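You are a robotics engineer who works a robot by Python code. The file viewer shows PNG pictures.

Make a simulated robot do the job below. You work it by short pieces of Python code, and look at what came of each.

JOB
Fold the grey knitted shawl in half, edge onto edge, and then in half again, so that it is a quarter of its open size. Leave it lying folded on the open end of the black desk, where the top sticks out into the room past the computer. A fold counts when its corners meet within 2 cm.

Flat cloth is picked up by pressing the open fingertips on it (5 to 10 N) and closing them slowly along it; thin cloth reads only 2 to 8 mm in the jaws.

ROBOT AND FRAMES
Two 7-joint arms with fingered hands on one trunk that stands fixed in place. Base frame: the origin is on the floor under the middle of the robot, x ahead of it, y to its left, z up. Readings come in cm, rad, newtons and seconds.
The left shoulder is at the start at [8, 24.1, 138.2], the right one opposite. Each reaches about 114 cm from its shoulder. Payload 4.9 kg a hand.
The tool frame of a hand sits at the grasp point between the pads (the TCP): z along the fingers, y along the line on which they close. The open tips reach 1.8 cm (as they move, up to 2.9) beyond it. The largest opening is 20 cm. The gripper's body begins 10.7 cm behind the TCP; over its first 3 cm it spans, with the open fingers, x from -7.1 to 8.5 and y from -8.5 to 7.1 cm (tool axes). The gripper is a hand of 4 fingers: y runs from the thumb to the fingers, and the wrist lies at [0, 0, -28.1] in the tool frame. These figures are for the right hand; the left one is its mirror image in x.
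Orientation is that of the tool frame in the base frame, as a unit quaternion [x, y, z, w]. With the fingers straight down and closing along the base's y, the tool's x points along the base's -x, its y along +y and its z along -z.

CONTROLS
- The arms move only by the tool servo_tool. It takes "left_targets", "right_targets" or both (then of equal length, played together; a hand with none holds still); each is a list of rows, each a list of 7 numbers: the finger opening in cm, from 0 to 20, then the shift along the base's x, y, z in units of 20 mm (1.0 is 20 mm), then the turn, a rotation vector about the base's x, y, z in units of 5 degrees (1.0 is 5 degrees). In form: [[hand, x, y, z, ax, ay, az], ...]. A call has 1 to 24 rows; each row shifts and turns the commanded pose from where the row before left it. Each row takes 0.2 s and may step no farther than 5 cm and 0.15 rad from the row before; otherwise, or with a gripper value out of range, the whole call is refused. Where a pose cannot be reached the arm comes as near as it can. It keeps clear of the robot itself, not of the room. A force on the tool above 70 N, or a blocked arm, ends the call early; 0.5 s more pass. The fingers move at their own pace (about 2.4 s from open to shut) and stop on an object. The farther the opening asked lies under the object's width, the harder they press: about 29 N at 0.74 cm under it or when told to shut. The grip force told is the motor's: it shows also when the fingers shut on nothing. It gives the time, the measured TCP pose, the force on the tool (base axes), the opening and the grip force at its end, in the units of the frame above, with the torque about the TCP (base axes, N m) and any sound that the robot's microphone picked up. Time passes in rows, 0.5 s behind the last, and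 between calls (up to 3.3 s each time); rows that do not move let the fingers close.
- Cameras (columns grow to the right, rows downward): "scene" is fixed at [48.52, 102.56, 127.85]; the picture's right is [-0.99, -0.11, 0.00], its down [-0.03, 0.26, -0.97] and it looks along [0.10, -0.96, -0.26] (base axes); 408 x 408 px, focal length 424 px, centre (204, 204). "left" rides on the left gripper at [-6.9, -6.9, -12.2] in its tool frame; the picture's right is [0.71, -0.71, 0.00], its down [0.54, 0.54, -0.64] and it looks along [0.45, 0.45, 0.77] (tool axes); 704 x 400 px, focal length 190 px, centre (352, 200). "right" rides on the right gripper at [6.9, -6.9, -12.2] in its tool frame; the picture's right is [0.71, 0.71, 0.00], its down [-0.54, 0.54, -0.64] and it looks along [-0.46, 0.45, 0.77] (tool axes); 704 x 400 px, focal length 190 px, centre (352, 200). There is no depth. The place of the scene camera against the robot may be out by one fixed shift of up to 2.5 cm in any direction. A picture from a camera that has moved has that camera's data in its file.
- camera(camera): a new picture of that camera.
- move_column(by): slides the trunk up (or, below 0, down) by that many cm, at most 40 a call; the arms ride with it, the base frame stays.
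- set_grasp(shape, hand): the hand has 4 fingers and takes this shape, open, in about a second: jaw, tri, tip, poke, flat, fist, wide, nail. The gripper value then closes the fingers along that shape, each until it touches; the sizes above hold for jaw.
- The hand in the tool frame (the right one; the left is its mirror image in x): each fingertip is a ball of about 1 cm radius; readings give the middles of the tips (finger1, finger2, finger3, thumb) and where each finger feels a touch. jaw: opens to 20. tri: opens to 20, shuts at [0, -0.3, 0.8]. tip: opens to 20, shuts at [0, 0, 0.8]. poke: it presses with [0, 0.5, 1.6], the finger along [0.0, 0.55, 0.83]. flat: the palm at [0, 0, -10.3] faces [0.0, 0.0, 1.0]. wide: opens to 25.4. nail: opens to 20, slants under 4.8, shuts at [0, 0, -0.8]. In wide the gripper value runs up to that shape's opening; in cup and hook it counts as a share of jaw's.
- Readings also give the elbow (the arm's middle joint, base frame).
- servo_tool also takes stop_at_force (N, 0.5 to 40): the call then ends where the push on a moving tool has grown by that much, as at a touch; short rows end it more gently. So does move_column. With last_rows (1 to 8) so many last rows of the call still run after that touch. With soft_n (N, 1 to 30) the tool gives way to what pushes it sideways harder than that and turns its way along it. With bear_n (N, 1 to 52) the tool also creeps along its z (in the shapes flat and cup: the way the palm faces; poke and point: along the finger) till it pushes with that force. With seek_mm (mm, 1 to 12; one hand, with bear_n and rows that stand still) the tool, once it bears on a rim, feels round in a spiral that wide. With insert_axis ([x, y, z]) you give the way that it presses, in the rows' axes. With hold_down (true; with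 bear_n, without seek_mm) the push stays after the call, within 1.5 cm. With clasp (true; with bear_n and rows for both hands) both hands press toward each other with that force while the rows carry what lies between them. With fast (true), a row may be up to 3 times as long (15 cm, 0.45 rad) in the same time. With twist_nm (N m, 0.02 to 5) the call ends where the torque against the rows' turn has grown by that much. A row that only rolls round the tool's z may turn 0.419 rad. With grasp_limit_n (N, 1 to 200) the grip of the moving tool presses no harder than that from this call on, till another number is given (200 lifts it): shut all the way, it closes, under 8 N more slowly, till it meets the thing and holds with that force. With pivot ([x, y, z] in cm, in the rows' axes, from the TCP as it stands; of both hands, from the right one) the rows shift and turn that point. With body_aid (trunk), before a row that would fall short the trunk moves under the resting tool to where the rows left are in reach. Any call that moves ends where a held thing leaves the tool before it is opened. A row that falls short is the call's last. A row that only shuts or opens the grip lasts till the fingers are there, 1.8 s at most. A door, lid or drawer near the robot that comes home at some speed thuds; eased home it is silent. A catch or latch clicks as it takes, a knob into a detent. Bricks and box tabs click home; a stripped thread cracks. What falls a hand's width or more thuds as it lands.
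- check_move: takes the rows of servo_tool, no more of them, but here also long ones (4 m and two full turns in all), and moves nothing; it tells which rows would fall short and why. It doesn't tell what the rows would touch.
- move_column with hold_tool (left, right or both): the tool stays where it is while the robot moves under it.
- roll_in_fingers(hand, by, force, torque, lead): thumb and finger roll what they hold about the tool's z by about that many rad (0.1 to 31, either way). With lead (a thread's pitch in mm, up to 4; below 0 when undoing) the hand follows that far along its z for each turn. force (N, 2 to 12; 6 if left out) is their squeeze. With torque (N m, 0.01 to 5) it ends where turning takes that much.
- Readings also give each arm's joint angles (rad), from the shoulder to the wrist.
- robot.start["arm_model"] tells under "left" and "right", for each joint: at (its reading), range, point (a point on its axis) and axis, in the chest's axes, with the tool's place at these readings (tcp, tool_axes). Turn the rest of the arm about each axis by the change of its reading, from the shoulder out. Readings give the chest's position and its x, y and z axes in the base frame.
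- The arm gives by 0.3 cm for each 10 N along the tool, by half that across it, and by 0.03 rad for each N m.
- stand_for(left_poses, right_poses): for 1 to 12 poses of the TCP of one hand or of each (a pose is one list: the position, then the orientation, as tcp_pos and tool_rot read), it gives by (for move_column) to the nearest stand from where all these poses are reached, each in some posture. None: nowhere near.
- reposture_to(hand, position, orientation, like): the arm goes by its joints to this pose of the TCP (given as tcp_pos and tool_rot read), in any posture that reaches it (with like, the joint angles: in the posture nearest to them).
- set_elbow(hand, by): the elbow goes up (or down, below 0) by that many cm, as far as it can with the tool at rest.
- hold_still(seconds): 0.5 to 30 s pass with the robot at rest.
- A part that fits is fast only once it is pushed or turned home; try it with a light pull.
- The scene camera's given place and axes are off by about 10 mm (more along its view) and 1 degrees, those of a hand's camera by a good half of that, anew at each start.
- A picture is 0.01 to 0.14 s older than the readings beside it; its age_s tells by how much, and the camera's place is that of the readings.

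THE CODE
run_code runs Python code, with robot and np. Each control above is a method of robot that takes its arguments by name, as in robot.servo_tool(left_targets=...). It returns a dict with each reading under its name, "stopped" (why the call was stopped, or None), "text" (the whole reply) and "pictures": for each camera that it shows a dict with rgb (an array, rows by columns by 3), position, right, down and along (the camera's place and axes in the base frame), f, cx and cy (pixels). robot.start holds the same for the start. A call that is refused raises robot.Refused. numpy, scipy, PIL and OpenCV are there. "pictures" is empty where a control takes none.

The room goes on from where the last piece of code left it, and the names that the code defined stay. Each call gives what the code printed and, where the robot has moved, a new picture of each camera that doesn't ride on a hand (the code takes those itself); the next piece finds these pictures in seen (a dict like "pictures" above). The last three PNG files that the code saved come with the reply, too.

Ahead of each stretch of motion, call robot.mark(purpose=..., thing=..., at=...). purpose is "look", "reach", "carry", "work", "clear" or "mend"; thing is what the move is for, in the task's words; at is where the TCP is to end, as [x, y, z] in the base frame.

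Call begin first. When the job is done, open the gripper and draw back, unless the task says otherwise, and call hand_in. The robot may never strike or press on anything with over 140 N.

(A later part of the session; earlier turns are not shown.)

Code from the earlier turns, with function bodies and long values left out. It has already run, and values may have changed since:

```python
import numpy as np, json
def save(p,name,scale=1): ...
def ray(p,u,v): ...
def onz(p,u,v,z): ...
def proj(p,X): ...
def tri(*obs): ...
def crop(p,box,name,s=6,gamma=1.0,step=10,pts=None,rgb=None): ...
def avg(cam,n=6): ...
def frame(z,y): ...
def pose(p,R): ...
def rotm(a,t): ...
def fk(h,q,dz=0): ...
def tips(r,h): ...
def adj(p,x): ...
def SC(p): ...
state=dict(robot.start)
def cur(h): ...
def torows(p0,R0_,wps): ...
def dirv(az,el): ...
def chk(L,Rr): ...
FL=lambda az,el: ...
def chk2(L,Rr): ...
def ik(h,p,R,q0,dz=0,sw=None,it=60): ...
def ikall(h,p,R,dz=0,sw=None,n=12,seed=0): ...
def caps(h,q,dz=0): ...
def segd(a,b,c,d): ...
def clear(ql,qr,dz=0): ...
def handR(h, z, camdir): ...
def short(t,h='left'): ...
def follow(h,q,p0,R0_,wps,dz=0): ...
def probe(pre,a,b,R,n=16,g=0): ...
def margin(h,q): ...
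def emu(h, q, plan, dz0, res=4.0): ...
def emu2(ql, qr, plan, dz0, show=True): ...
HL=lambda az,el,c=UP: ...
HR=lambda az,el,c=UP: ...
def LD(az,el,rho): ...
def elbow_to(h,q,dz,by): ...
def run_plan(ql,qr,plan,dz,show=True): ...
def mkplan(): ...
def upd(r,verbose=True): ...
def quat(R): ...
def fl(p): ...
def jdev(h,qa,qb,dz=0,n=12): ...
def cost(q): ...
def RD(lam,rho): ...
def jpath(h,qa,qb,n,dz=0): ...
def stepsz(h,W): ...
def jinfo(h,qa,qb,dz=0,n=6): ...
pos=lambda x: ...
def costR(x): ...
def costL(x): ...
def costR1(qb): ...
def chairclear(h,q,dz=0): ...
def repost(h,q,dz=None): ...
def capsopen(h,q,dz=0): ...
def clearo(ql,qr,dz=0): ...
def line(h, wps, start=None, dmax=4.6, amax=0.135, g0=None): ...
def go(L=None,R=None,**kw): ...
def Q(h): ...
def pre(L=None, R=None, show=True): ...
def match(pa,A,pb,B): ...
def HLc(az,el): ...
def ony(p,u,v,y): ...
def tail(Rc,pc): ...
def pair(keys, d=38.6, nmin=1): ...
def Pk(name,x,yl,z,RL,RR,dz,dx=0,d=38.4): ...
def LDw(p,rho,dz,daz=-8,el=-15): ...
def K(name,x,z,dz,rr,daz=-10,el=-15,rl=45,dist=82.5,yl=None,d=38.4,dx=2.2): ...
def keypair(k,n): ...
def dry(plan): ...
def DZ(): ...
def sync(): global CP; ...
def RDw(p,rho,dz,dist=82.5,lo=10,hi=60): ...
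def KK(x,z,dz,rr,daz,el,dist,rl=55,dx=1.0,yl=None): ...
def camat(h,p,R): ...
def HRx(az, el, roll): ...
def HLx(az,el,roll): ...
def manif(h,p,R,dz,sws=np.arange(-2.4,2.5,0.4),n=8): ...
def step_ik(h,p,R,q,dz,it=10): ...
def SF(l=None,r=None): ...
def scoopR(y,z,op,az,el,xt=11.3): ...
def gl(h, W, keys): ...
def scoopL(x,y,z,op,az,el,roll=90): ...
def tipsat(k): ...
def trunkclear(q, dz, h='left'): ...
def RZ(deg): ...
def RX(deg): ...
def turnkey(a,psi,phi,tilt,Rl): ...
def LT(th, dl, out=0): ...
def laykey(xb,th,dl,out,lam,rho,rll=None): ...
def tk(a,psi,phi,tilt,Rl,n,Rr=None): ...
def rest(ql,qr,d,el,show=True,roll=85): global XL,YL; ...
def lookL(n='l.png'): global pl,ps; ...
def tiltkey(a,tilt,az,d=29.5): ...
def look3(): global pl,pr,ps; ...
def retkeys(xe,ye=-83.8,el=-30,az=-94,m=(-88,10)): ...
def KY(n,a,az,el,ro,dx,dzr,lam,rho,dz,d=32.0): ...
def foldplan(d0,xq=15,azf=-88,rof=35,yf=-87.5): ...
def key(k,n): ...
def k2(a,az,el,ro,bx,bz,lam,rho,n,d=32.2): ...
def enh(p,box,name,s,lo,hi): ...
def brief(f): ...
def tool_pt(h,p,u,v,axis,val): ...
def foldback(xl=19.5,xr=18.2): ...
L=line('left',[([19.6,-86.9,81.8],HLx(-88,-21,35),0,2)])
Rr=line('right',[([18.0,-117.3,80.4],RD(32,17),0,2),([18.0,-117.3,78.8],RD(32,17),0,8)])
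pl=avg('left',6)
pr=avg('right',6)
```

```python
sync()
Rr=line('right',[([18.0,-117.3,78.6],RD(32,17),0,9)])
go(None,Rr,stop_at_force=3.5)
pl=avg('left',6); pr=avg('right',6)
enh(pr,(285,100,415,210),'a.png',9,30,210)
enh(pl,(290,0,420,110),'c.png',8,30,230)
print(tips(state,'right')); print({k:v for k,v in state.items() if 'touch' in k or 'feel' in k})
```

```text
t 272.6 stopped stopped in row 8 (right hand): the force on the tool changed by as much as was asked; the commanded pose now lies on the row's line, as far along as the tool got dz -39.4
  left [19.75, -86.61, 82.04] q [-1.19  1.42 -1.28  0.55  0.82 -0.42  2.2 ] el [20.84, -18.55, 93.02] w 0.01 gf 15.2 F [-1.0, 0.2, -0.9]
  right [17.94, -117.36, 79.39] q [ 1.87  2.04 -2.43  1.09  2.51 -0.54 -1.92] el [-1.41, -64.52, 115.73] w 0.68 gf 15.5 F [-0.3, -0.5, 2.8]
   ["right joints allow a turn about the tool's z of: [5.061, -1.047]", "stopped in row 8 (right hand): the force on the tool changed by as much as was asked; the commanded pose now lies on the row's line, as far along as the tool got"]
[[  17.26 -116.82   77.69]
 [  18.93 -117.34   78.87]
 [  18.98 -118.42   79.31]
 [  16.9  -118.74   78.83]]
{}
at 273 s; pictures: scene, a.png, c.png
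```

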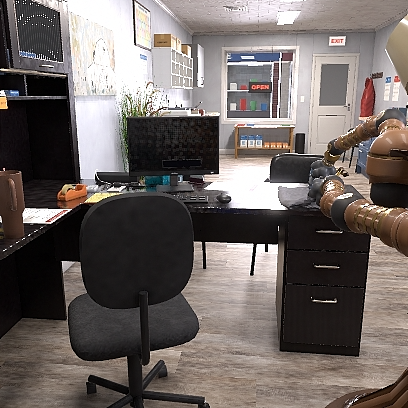

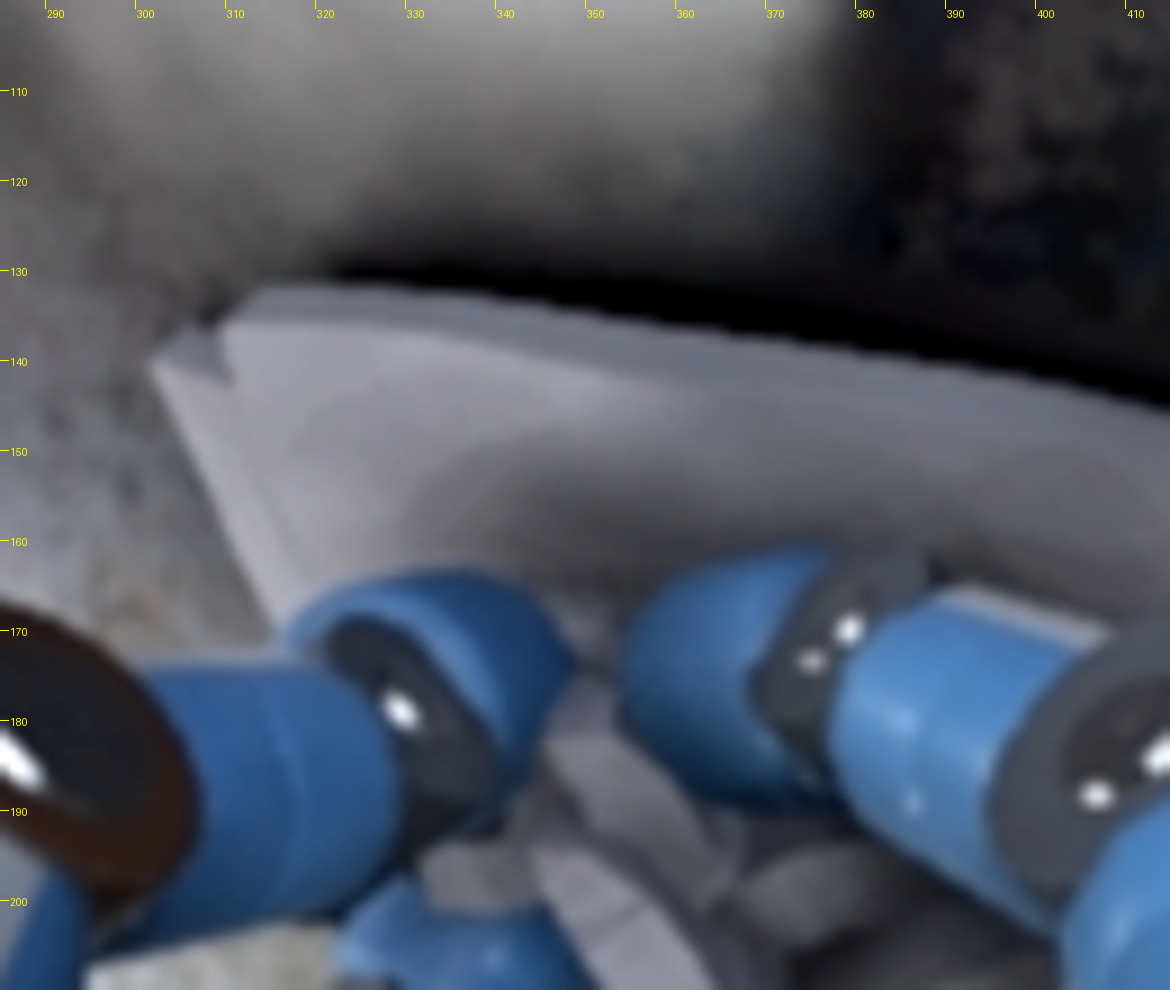

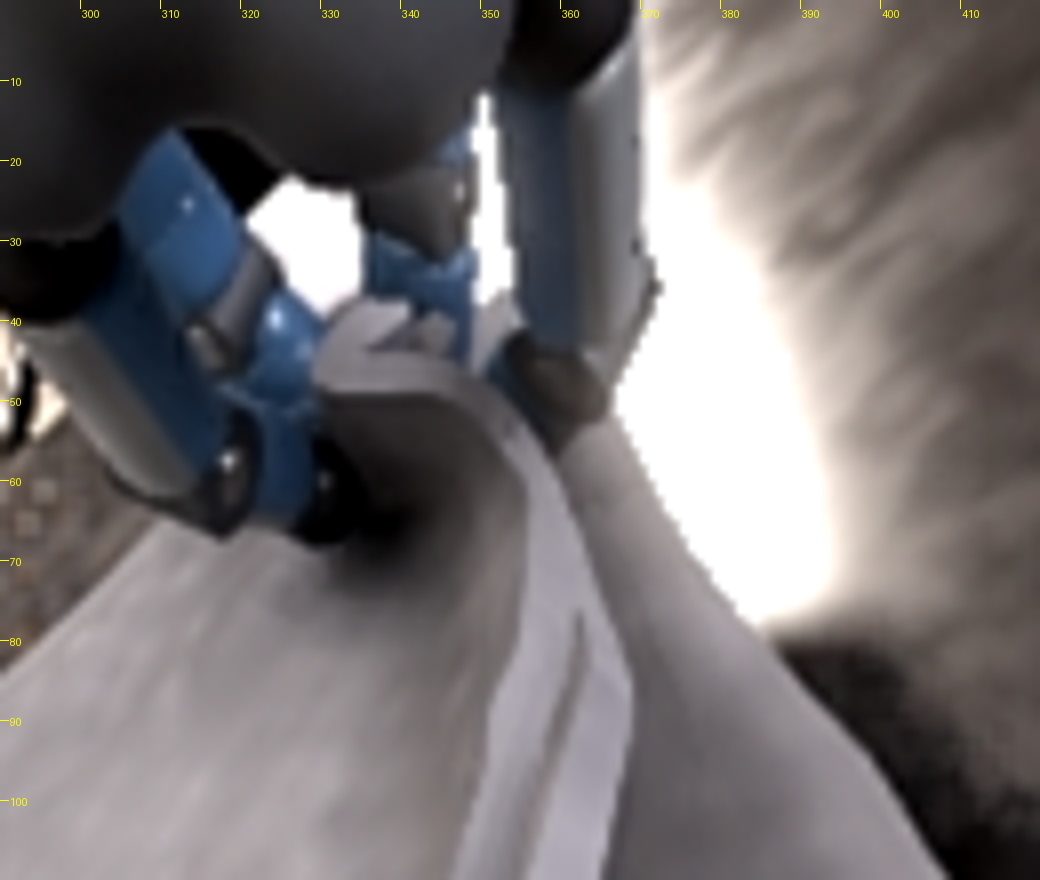

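```python
def BC(p,B,C):
    b=onz(p,*B,77.0); c=onz(p,*C,76.4); print('B',np.round(b,2),'C',np.round(c,2),'C-B',np.round(c-b,2)[:2])
BC(pr,(309.3,136),(301.5,140.3))
pr_a=pr
pR,RR=cur('right')
robot.mark(purpose='work',thing='line up the corners of the grey shawl',at=[19.2,-119.4,79.4])
Rr=line('right',[(pR+[0.65,-1.05,-0.03],RR,0,5)])
go(None,Rr)
pl=avg('left',6); pr=avg('right',6)
enh(pr,(285,90,415,200),'a.png',9,30,210)
enh(pl,(290,0,420,110),'c.png',8,30,230)
for n,P in dict(B=onz(pr_a,309.3,136,77.0),C=onz(pr_a,301.5,140.3,76.4)).items(): print(n,'if unmoved',np.round(proj(pr,P),1))
```

```text
B [  15.06 -122.5    77.  ] C [  16.51 -124.65   76.4 ] C-B [ 1.45 -2.15]
t 274.5 stopped None dz -39.4
  left [19.75, -86.62, 82.04] q [-1.19  1.42 -1.28  0.55  0.82 -0.42  2.2 ] el [20.81, -18.61, 93.08] w 0.01 gf 14.9 F [-0.8, -1.9, 0.3]
  right [18.59, -118.27, 79.36] q [ 1.86  2.   -2.38  1.03  2.45 -0.58 -1.9 ] el [-1.39, -65.16, 114.52] w 0.68 gf 15.1 F [-0.3, 1.4, 3.2]
   ["right joints allow a turn about the tool's z of: [5.061, -1.047]"]
B if unmoved [316.8 131.4]
C if unmoved [307.6 136.6]
at 275 s; pictures: scene, a.png, c.png
```

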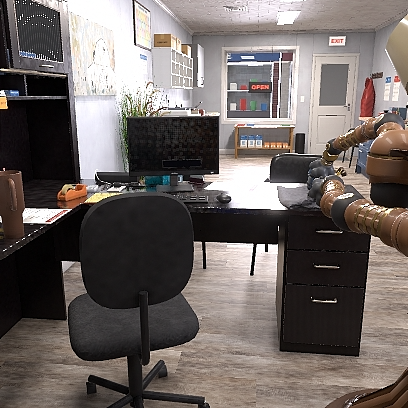

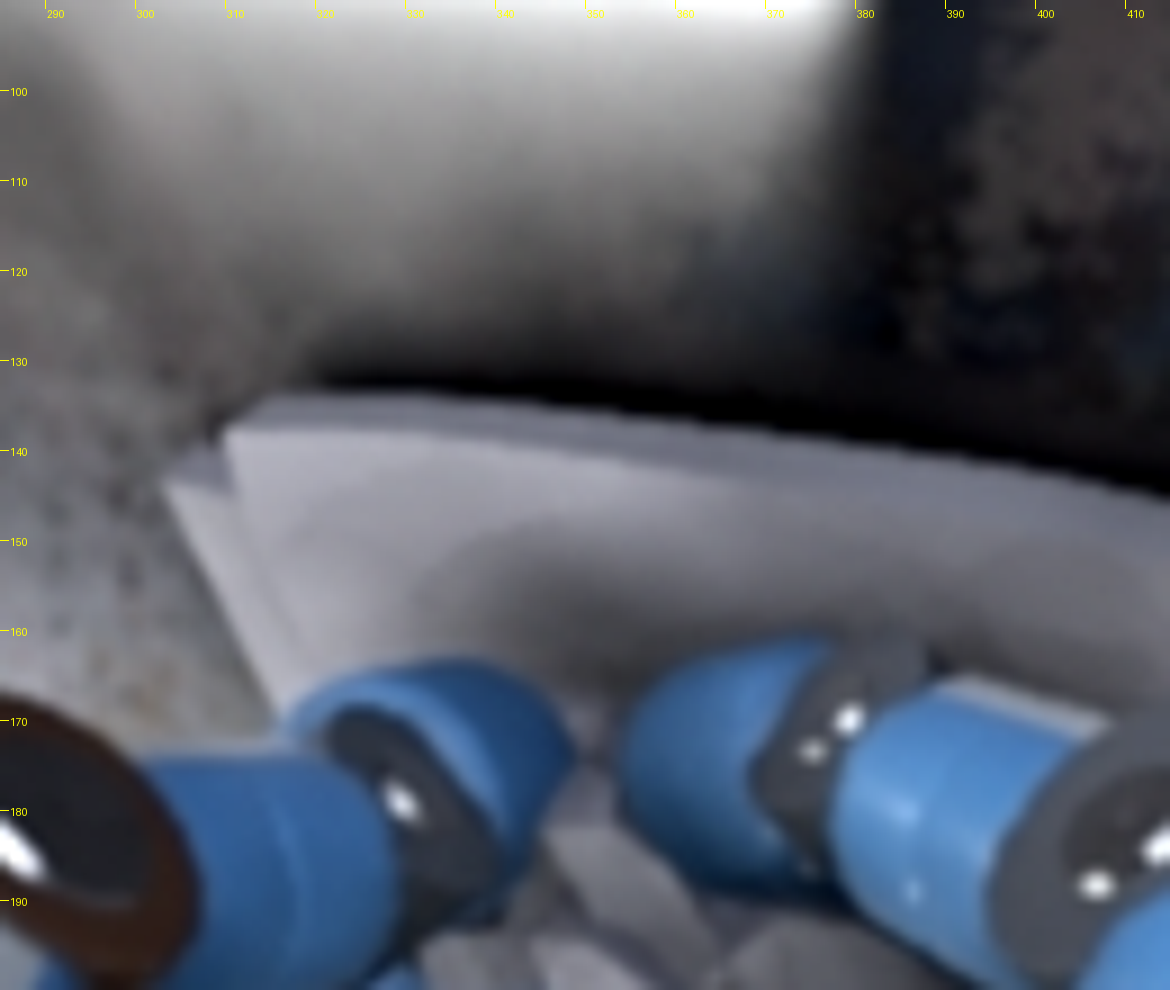

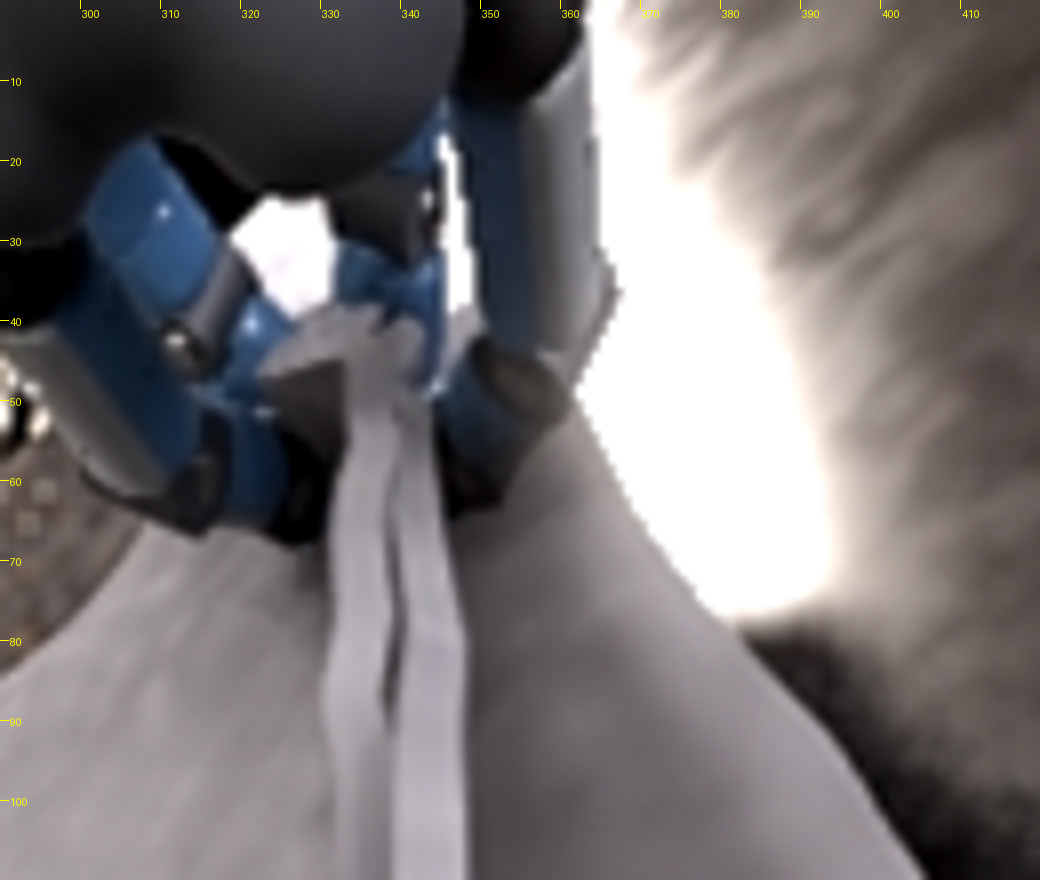

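```python
pl=avg('left',10); pr=avg('right',10)
BC(pr,(310,137.8),(303,143.4))
enh(pl,(300,130,460,280),'b.png',7,10,220)
enh(pr,(285,110,704,260),'a.png',3,20,200)
save(pl,'l.png',2)
for u in [(340,134),(360,136.5),(380,138.8),(400,142),(415,145.5)]:
    print(u,[np.round(onz(pr,*u,z),2).tolist() for z in(75.9,76.3)])
print(tips(state,'right'))
```

```text
B [  15.96 -123.63   77.  ] C [  17.59 -125.76   76.4 ] C-B [ 1.63 -2.12]
(340, 134) [[15.75, -121.09, 75.9], [15.39, -120.74, 76.3]]
(360, 136.5) [[15.52, -119.12, 75.9], [15.17, -118.84, 76.3]]
(380, 138.8) [[15.31, -117.37, 75.9], [14.96, -117.17, 76.3]]
(400, 142) [[15.19, -115.82, 75.9], [14.85, -115.67, 76.3]]
(415, 145.5) [[15.2, -114.75, 75.9], [14.86, -114.64, 76.3]]
[[  17.9  -117.72   77.66]
 [  19.58 -118.25   78.84]
 [  19.63 -119.33   79.28]
 [  17.55 -119.65   78.8 ]]
at 275 s; pictures: b.png, a.png, l.png
```

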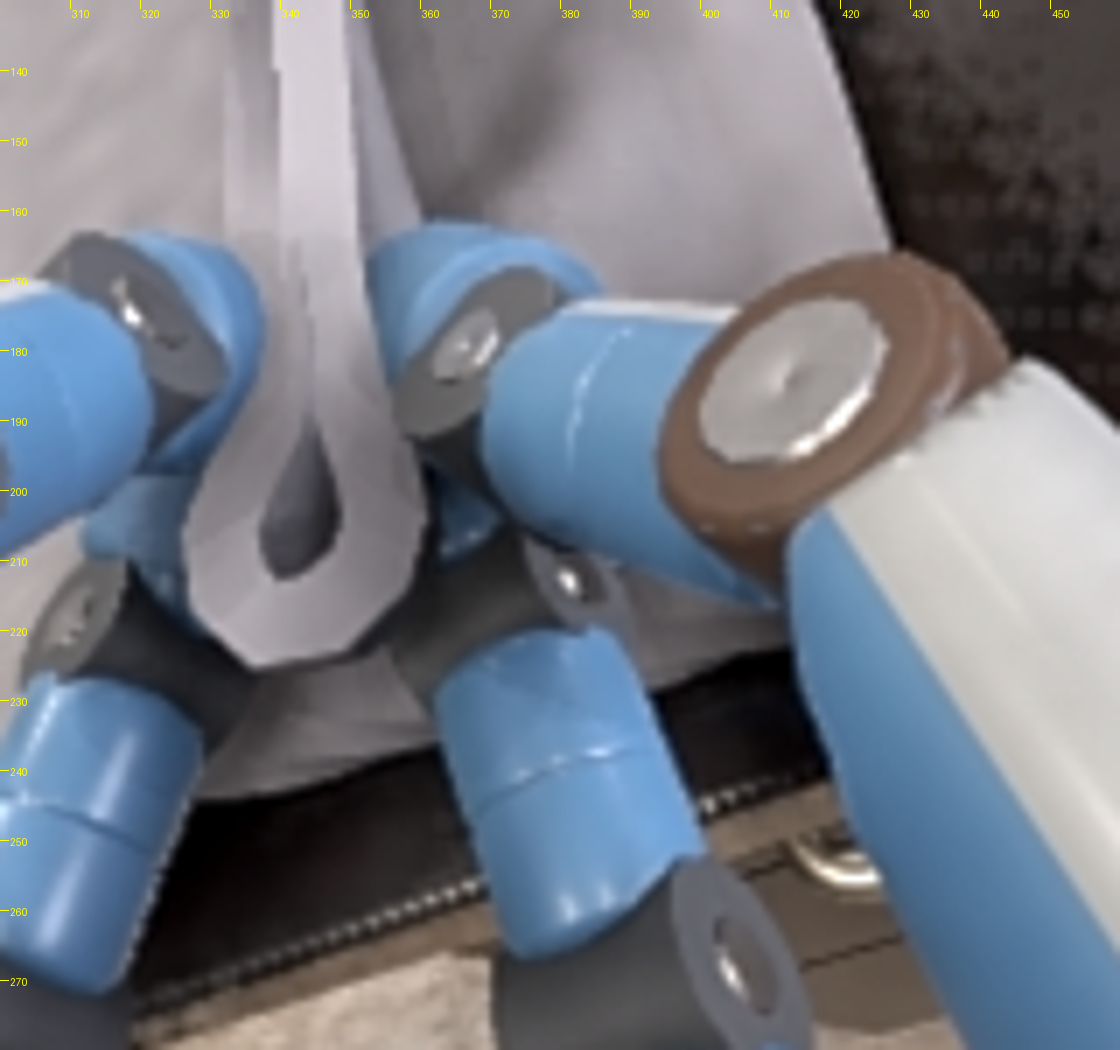

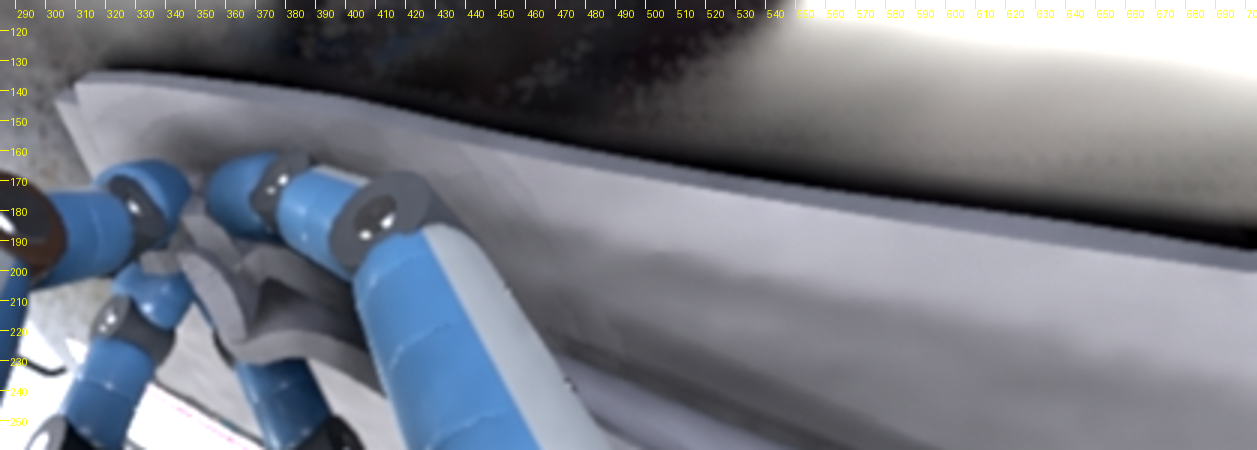

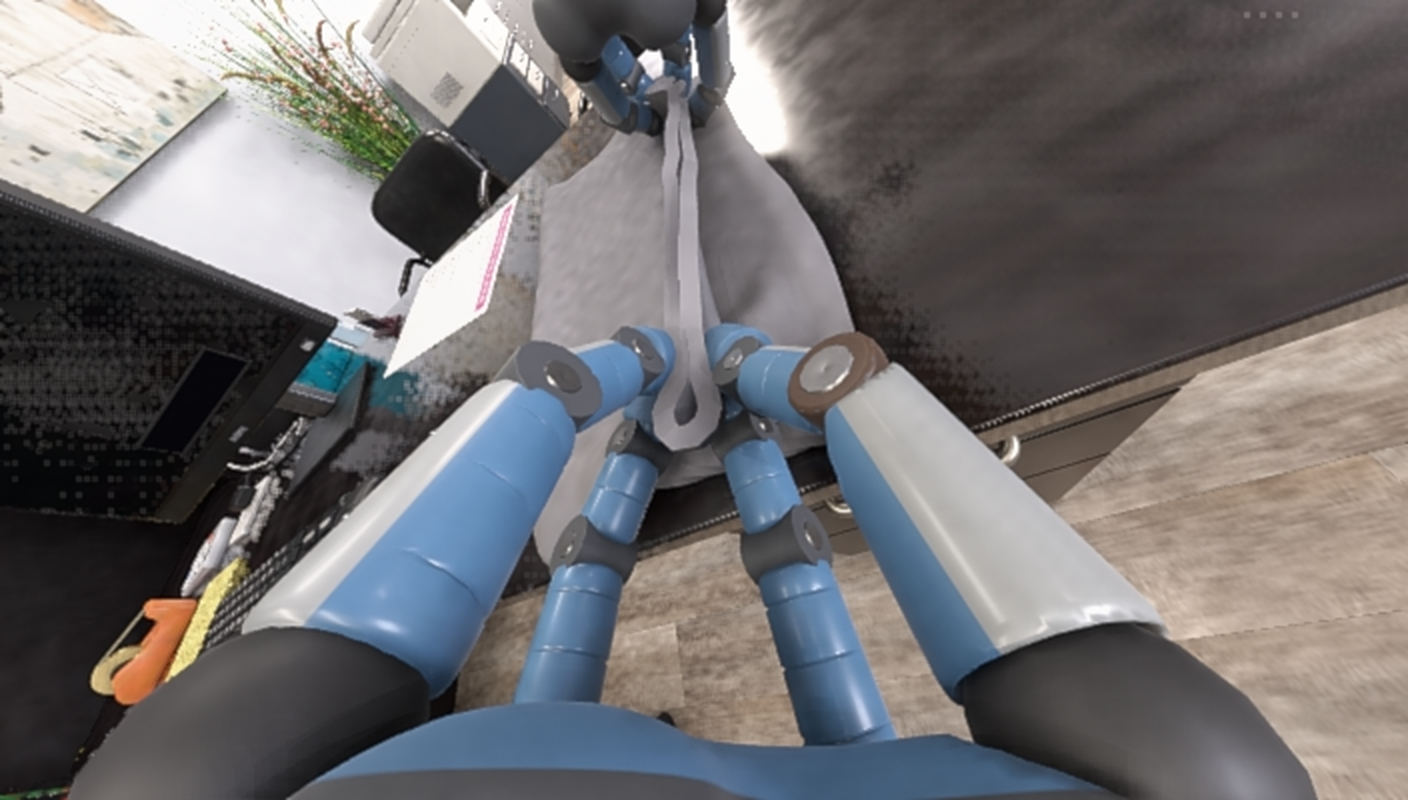

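```python
r=robot.hold_still(seconds=1.0); print(r['text']); upd(r,False)
```

```text
t: 275.8
left_tcp_pos: [19.75, -86.62, 82.05]
left_tool_rot: [0.519, 0.641, -0.426, 0.373]
left_ft_force: [-0.5, -1.9, 0.1]
left_mean force: [0.47, -0.95, -0.6]
left_wrist_torque: [0.03, 0.04, 0.01]
left_gripper_width: 0.01
left_finger_force: 14.7
left_shape: jaw
left_fingertips: [[-1.27, 0.56, 0.83], [-0.24, 1.38, 0.91], [0.9, -0.4, 1.16], [-0.04, -1.07, 0.86]]
left_joint angles: [-1.192, 1.419, -1.279, 0.548, 0.819, -0.421, 2.199]
left_elbow: [20.81, -18.61, 93.08]
right_tcp_pos: [18.59, -118.27, 79.35]
right_tool_rot: [0.403, 0.862, -0.197, 0.236]
right_ft_force: [-1.4, 2.2, 3.7]
right_mean force: [-0.97, 2.5, 3.67]
right_wrist_torque: [0.06, 0.05, 0.04]
right_gripper_width: 0.68
right_finger_force: 14.8
right_shape: jaw
right_fingertips: [[1.68, 0.04, 0.92], [-0.25, 0.87, 0.66], [-1.18, 0.2, 0.89], [0.07, -1.56, 0.93]]
right_joint angles: [1.859, 1.998, -2.384, 1.031, 2.452, -0.578, -1.902]
right_elbow: [-1.39, -65.16, 114.52]
trunk travel left (down, up): [-0.5, 83.5]
chest position: [0.05, -0.55, 98.73]
chest axes: [[1.0, 0.0, -0.0009], [0.0, 1.0, 0.0055], [0.0009, -0.0055, 1.0]]
at 276 s; pictures: scene
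```

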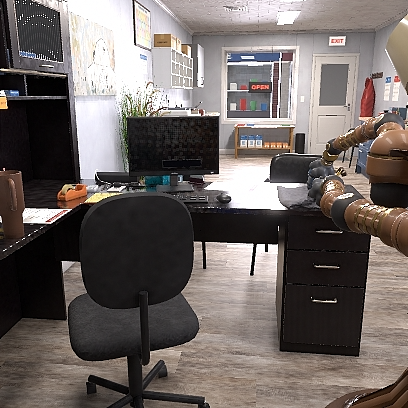

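```python
sync()
T=np.array(state['right_fingertips'])
pR,RR=cur('right')
for lam,rho in [(32,17),(38,17),(38,21),(42,20),(44,24),(40,14)]:
    R=RD(lam,rho); W=T@R.T
    tcp=np.array([15.35,-116.6,77.2])-W[0]
    print(lam,rho,'tcp',np.round(tcp,2),'f2-f1',np.round(W[1]-W[0],2),'th-f1',np.round(W[3]-W[0],2),'dj-f1',np.round(R@[3.5,0,-1.1]-W[0],2),'cam',np.round(tcp+R@[6.9,-6.9,-12.2],1))
    Rr=line('right',[(pR+[0,0,1.0],RR,0,1),(tcp+[0,0,1.2],R,0,3),(tcp,R,0,2),(tcp+[0.7,-2.2,0],R,0,2)])
    pre(None,Rr)
```

```text
32 17 tcp [  16.04 -117.14   78.9 ] f2-f1 [ 1.68 -0.52  1.18] th-f1 [-0.34 -1.93  1.14] dj-f1 [-1.56  2.14  0.62] cam [   3.7 -110.7   85.9]
left 8 [-1.19  1.42 -1.28  0.55  0.82 -0.42  2.2 ] e0.00 (0.51, 4) [ 21. -19.  92.]
right 8 [ 1.81  2.   -2.52  0.96  2.69 -0.58 -2.07] e0.37 (0.03, 1) [  0. -66. 114.]
clear (np.float64(1.2), 'fo', 'sh') | every row is in reach
38 17 tcp [  16.03 -116.99   78.95] f2-f1 [ 1.67 -0.45  1.22] th-f1 [-0.4  -1.79  1.33] dj-f1 [-1.5   2.24  0.4 ] cam [   3.9 -109.5   85.3]
left 8 [-1.19  1.42 -1.28  0.55  0.82 -0.42  2.2 ] e0.00 (0.51, 4) [ 21. -19.  92.]
right 8 [ 1.84  2.05 -2.53  1.11  2.56 -0.39 -1.93] e1.49 (0.03, 1) [ -0. -65. 116.]
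clear (np.float64(1.2), 'fo', 'sh') | every row is in reach
38 21 tcp [  15.9  -116.99   78.99] f2-f1 [ 1.58 -0.45  1.34] th-f1 [-0.49 -1.79  1.3 ] dj-f1 [-1.52  2.24  0.29] cam [   3.3 -109.5   84.5]
left 8 [-1.19  1.42 -1.28  0.55  0.82 -0.42  2.2 ] e0.00 (0.51, 4) [ 21. -19.  92.]
right 8 [ 1.84  2.03 -2.54  1.07  2.7  -0.4  -2.03] e2.46 (0.03, 1) [ -1. -65. 115.]
clear (np.float64(1.2), 'fo', 'sh') | right hand would fall short: row 4 (row 4: joint 1, 3 at its end (1 is at the shoulder); short by 0.6 cm and 0.017 rad; another posture of the arm reaches the last pose; with body_aid the robot looks for a place from which the rows are in reach)
42 20 tcp [  15.93 -116.89   79.  ] f2-f1 [ 1.59 -0.4   1.34] th-f1 [-0.51 -1.69  1.42] dj-f1 [-1.46  2.29  0.17] cam [   3.7 -108.7   84.2]
left 8 [-1.19  1.42 -1.28  0.55  0.82 -0.42  2.2 ] e0.00 (0.51, 4) [ 21. -19.  92.]
right 8 [ 1.84  2.05 -2.54  1.15  2.48 -0.3  -1.81] e2.81 (0.03, 1) [ -0. -65. 116.]
clear (np.float64(1.2), 'fo', 'sh') | right hand would fall short: row 4 (row 4: joint 1, 3 at its end (1 is at the shoulder); short by 0.8 cm and 0.035 rad; another posture of the arm reaches the last pose; with body_aid the robot looks for a place from which the rows are in reach)
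44 24 tcp [  15.8  -116.84   79.05] f2-f1 [ 1.49 -0.38  1.46] th-f1 [-0.63 -1.64  1.44] dj-f1 [-1.44  2.31 -0.01] cam [   3.3 -108.4   83.1]
left 8 [-1.19  1.42 -1.28  0.55  0.82 -0.42  2.2 ] e0.00 (0.51, 4) [ 21. -19.  92.]
right 8 [ 1.84  2.04 -2.54  1.15  2.5  -0.25 -1.79] e4.00 (0.03, 1) [ -1. -65. 115.]
clear (np.float64(1.2), 'fo', 'sh') | right hand would fall short: row 4 (row 4: joint 1, 3 at its end (1 is at the shoulder); short by 1.1 cm and 0.07 rad; another posture of the arm reaches the last pose; with body_aid the robot looks for a place from which the rows are in reach)
40 14 tcp [  16.12 -116.94   78.92] f2-f1 [ 1.72 -0.43  1.15] th-f1 [-0.34 -1.75  1.41] dj-f1 [-1.45  2.26  0.4 ] cam [   4.4 -109.1   85.6]
left 8 [-1.19  1.42 -1.28  0.55  0.82 -0.42  2.2 ] e0.00 (0.51, 4) [ 21. -19.  92.]
right 8 [ 1.84  2.06 -2.52  1.15  2.33 -0.36 -1.73] e1.06 (0.03, 1) [ -0. -65. 116.]
clear (np.float64(1.2), 'fo', 'sh') | every row is in reach
at 276 s; pictures: scene
```

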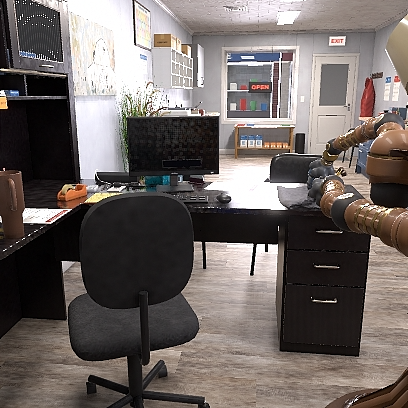

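```python
sync(); pR,RR=cur('right')
R6=RD(32,7)
print(np.round(T@R6.T,2))
Rr=line('right',[(pR+[-0.3,0.3,1.6],RD(32,15),0,2),([16.0,-116.9,81.8],RD(32,10),0,2),([14.4,-116.4,80.6],R6,0,3)])
pre(None,Rr)
robot.mark(purpose='mend',thing='line up the corners of the grey shawl',at=[14.4,-116.4,79.0])
go(None,Rr)
pl=avg('left',6); pr=avg('right',6)
enh(pr,(270,100,430,230),'a.png',7,30,210)
enh(pl,(290,0,440,130),'c.png',7,30,230)
for n,P in dict(B=[15.96,-123.63,77.0],C=[17.59,-125.76,76.4]).items(): print(n,'if unmoved',np.round(proj(pr,np.array(P)),1))
```

```text
[[-0.98  0.54 -1.56]
 [ 0.88  0.02 -0.69]
 [ 1.02 -1.06 -0.27]
 [-1.12 -1.39 -0.37]]
left 7 [-1.19  1.42 -1.28  0.55  0.82 -0.42  2.2 ] e0.00 (0.51, 4) [ 21. -19.  92.]
right 7 [ 1.82  2.11 -2.53  1.11  2.43 -0.59 -1.88] e0.05 (0.03, 1) [  0. -64. 118.]
clear (np.float64(1.2), 'fo', 'sh') | every row is in reach
t 277.4 stopped None dz -39.4
  left [19.76, -86.63, 82.04] q [-1.19  1.42 -1.28  0.55  0.82 -0.42  2.2 ] el [20.62, -18.7, 93.11] w 0.01 gf 15.0 F [-0.3, -0.6, -1.0]
  right [14.59, -116.52, 80.39] q [ 1.87  2.08 -2.43  1.12  2.29 -0.62 -1.81] el [-1.09, -63.91, 117.6] w 0.68 gf 14.6 F [0.6, -0.3, -1.0]
   ["right joints allow a turn about the tool's z of: [4.887, -1.222]"]
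B if unmoved [315.7 164.4]
C if unmoved [308.2 168.1]
at 278 s; pictures: scene, a.png, c.png
```

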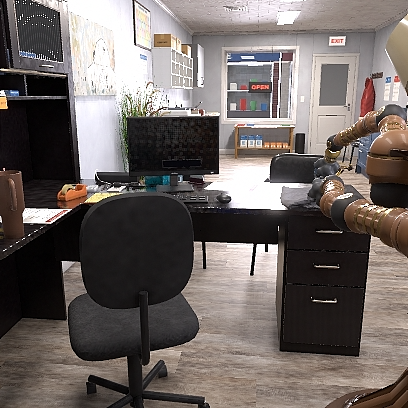

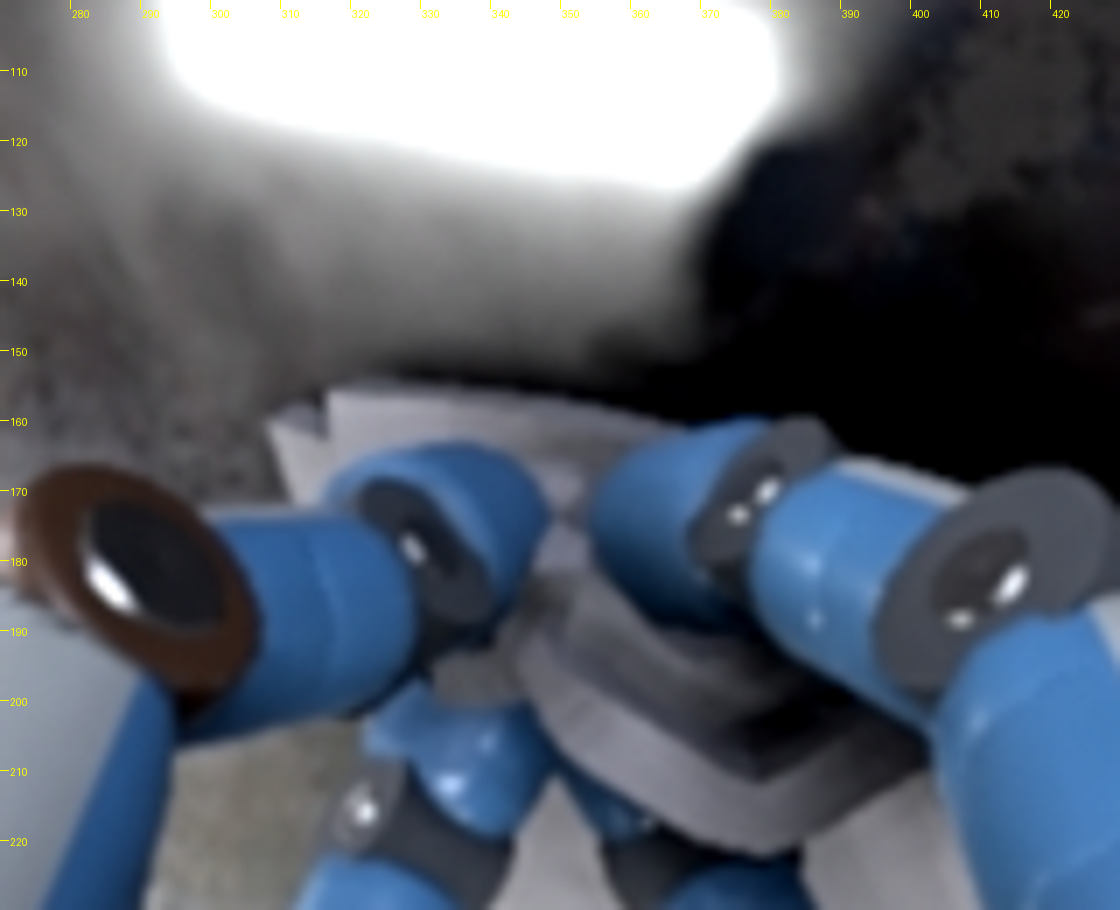

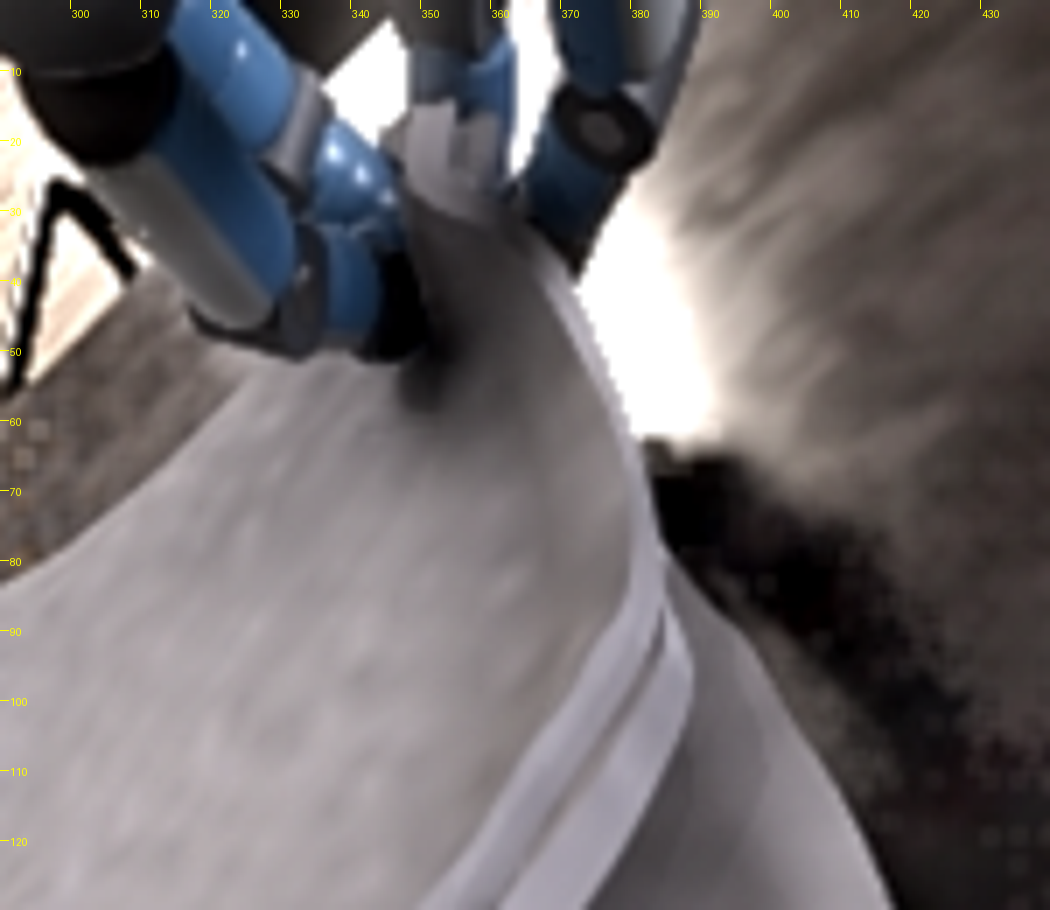

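```python
BC(pr,(316.7,156.3),(308,160.3))
for u in [(330,154.3),(345,156),(355,157.7),(366,160.7)]:
    print(u,[np.round(onz(pr,*u,z),2).tolist() for z in(76.2,76.5)])
print(tips(state,'right'))
enh(pr,(285,120,704,300),'a.png',3,10,200)
save(pl,'l.png',2)
```

```text
B [  14.77 -123.19   77.  ] C [  16.32 -125.41   76.4 ] C-B [ 1.55 -2.22]
(330, 154.3) [[14.64, -121.97, 76.2], [14.39, -121.7, 76.5]]
(345, 156) [[14.29, -120.01, 76.2], [14.05, -119.79, 76.5]]
(355, 157.7) [[14.14, -118.81, 76.2], [13.9, -118.62, 76.5]]
(366, 160.7) [[14.12, -117.58, 76.2], [13.88, -117.42, 76.5]]
[[  13.61 -115.97   78.84]
 [  15.52 -116.56   79.7 ]
 [  15.52 -117.61   80.11]
 [  13.48 -117.91   80.02]]
at 278 s; pictures: a.png, l.png
```

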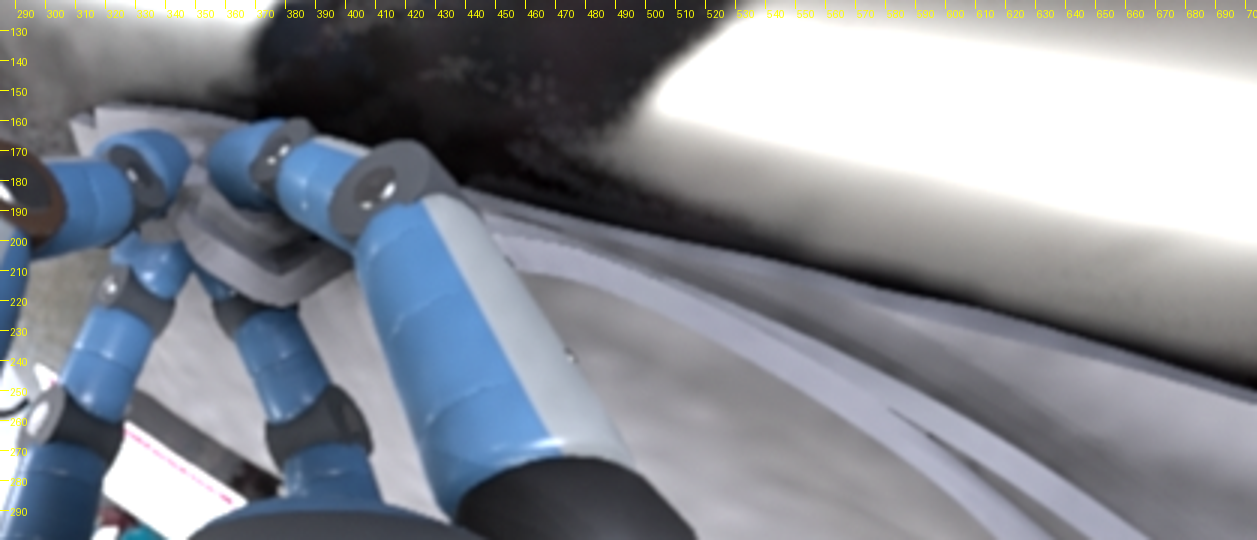

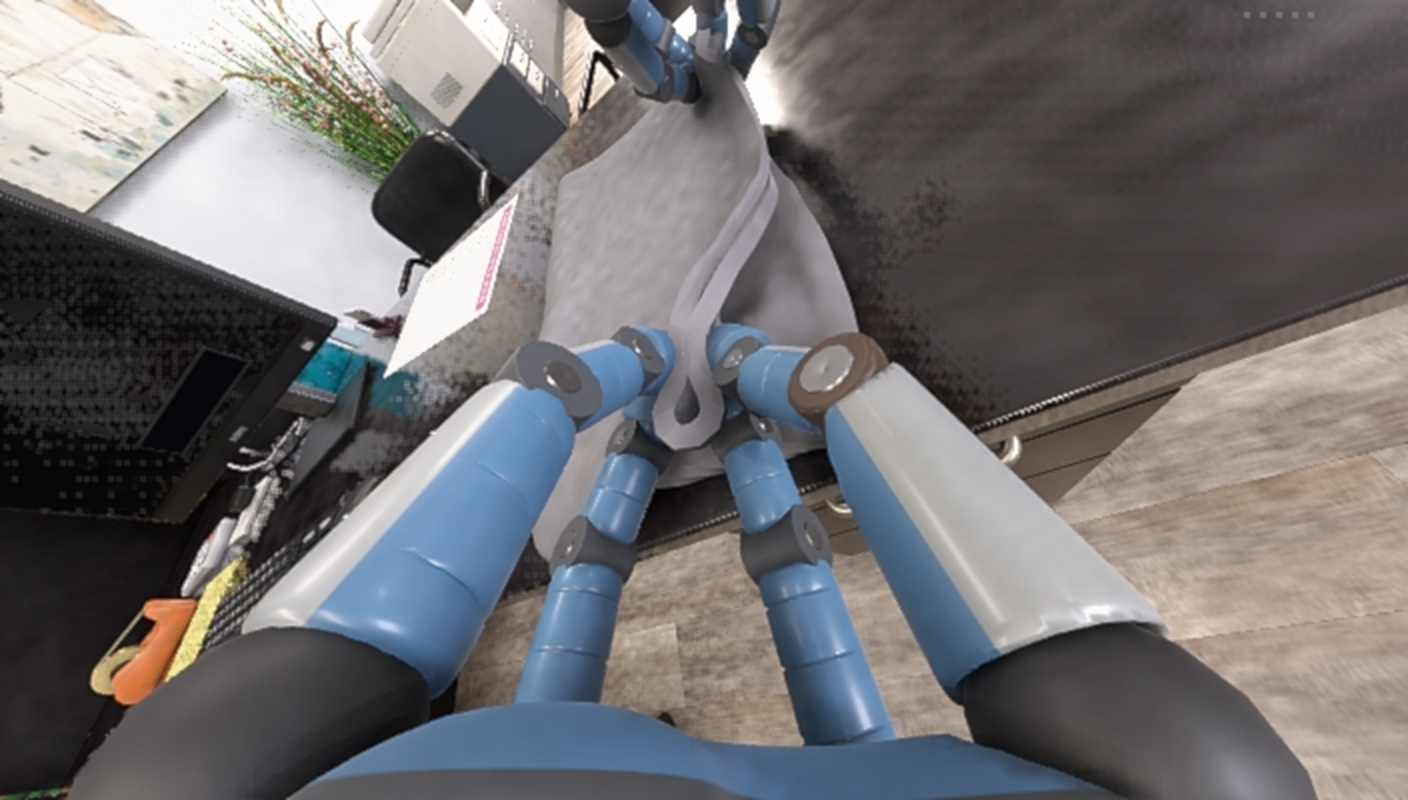

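```python
sync(); pR,RR=cur('right')
R4=RD(32,4)
print(np.round(T@R4.T,2))
Rr=line('right',[([13.3,-116.3,80.1],R4,0,3),([13.2,-116.3,78.3],R4,0,9)])
print(chk2(None,Rr))
robot.mark(purpose='mend',thing='line up the corners of the grey shawl',at=[13.2,-116.3,79.0])
go(None,Rr,stop_at_force=2.5)
pl=avg('left',6); pr=avg('right',6)
enh(pr,(270,100,430,230),'a.png',7,30,210)
enh(pl,(290,0,440,130),'c.png',7,30,230)
for n,P in dict(B=[14.77,-123.19,77.0],C=[16.32,-125.41,76.4]).items(): print(n,'if unmoved',np.round(proj(pr,np.array(P)),1))
print(tips(state,'right'),state['right_wrist_torque'])
```

```text
[[-1.06  0.54 -1.5 ]
 [ 0.85  0.02 -0.73]
 [ 1.   -1.06 -0.32]
 [-1.13 -1.39 -0.31]]
every row is in reach
t 280.9 stopped stopped in row 11 (right hand): the force on the tool changed by as much as was asked; the commanded pose now lies on the row's line, as far along as the tool got dz -39.4
  left [19.76, -86.61, 82.04] q [-1.19  1.42 -1.28  0.55  0.82 -0.42  2.2 ] el [20.62, -18.7, 93.11] w 0.01 gf 14.8 F [0.4, 1.1, -0.6]
  right [13.12, -116.28, 79.25] q [ 1.86  2.08 -2.46  1.14  2.23 -0.6  -1.77] el [-1.48, -63.86, 117.61] w 0.68 gf 15.3 F [0.5, 0.0, 2.3]
   ["right joints allow a turn about the tool's z of: [4.887, -1.222]", "stopped in row 11 (right hand): the force on the tool changed by as much as was asked; the commanded pose now lies on the row's line, as far along as the tool got"]
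B if unmoved [310.2 174.1]
C if unmoved [302.1 176.7]
[[  12.06 -115.75   77.75]
 [  14.01 -116.32   78.51]
 [  14.04 -117.37   78.93]
 [  11.99 -117.67   78.95]] [-0.01, -0.07, 0.01]
at 281 s; pictures: scene, a.png, c.png
```

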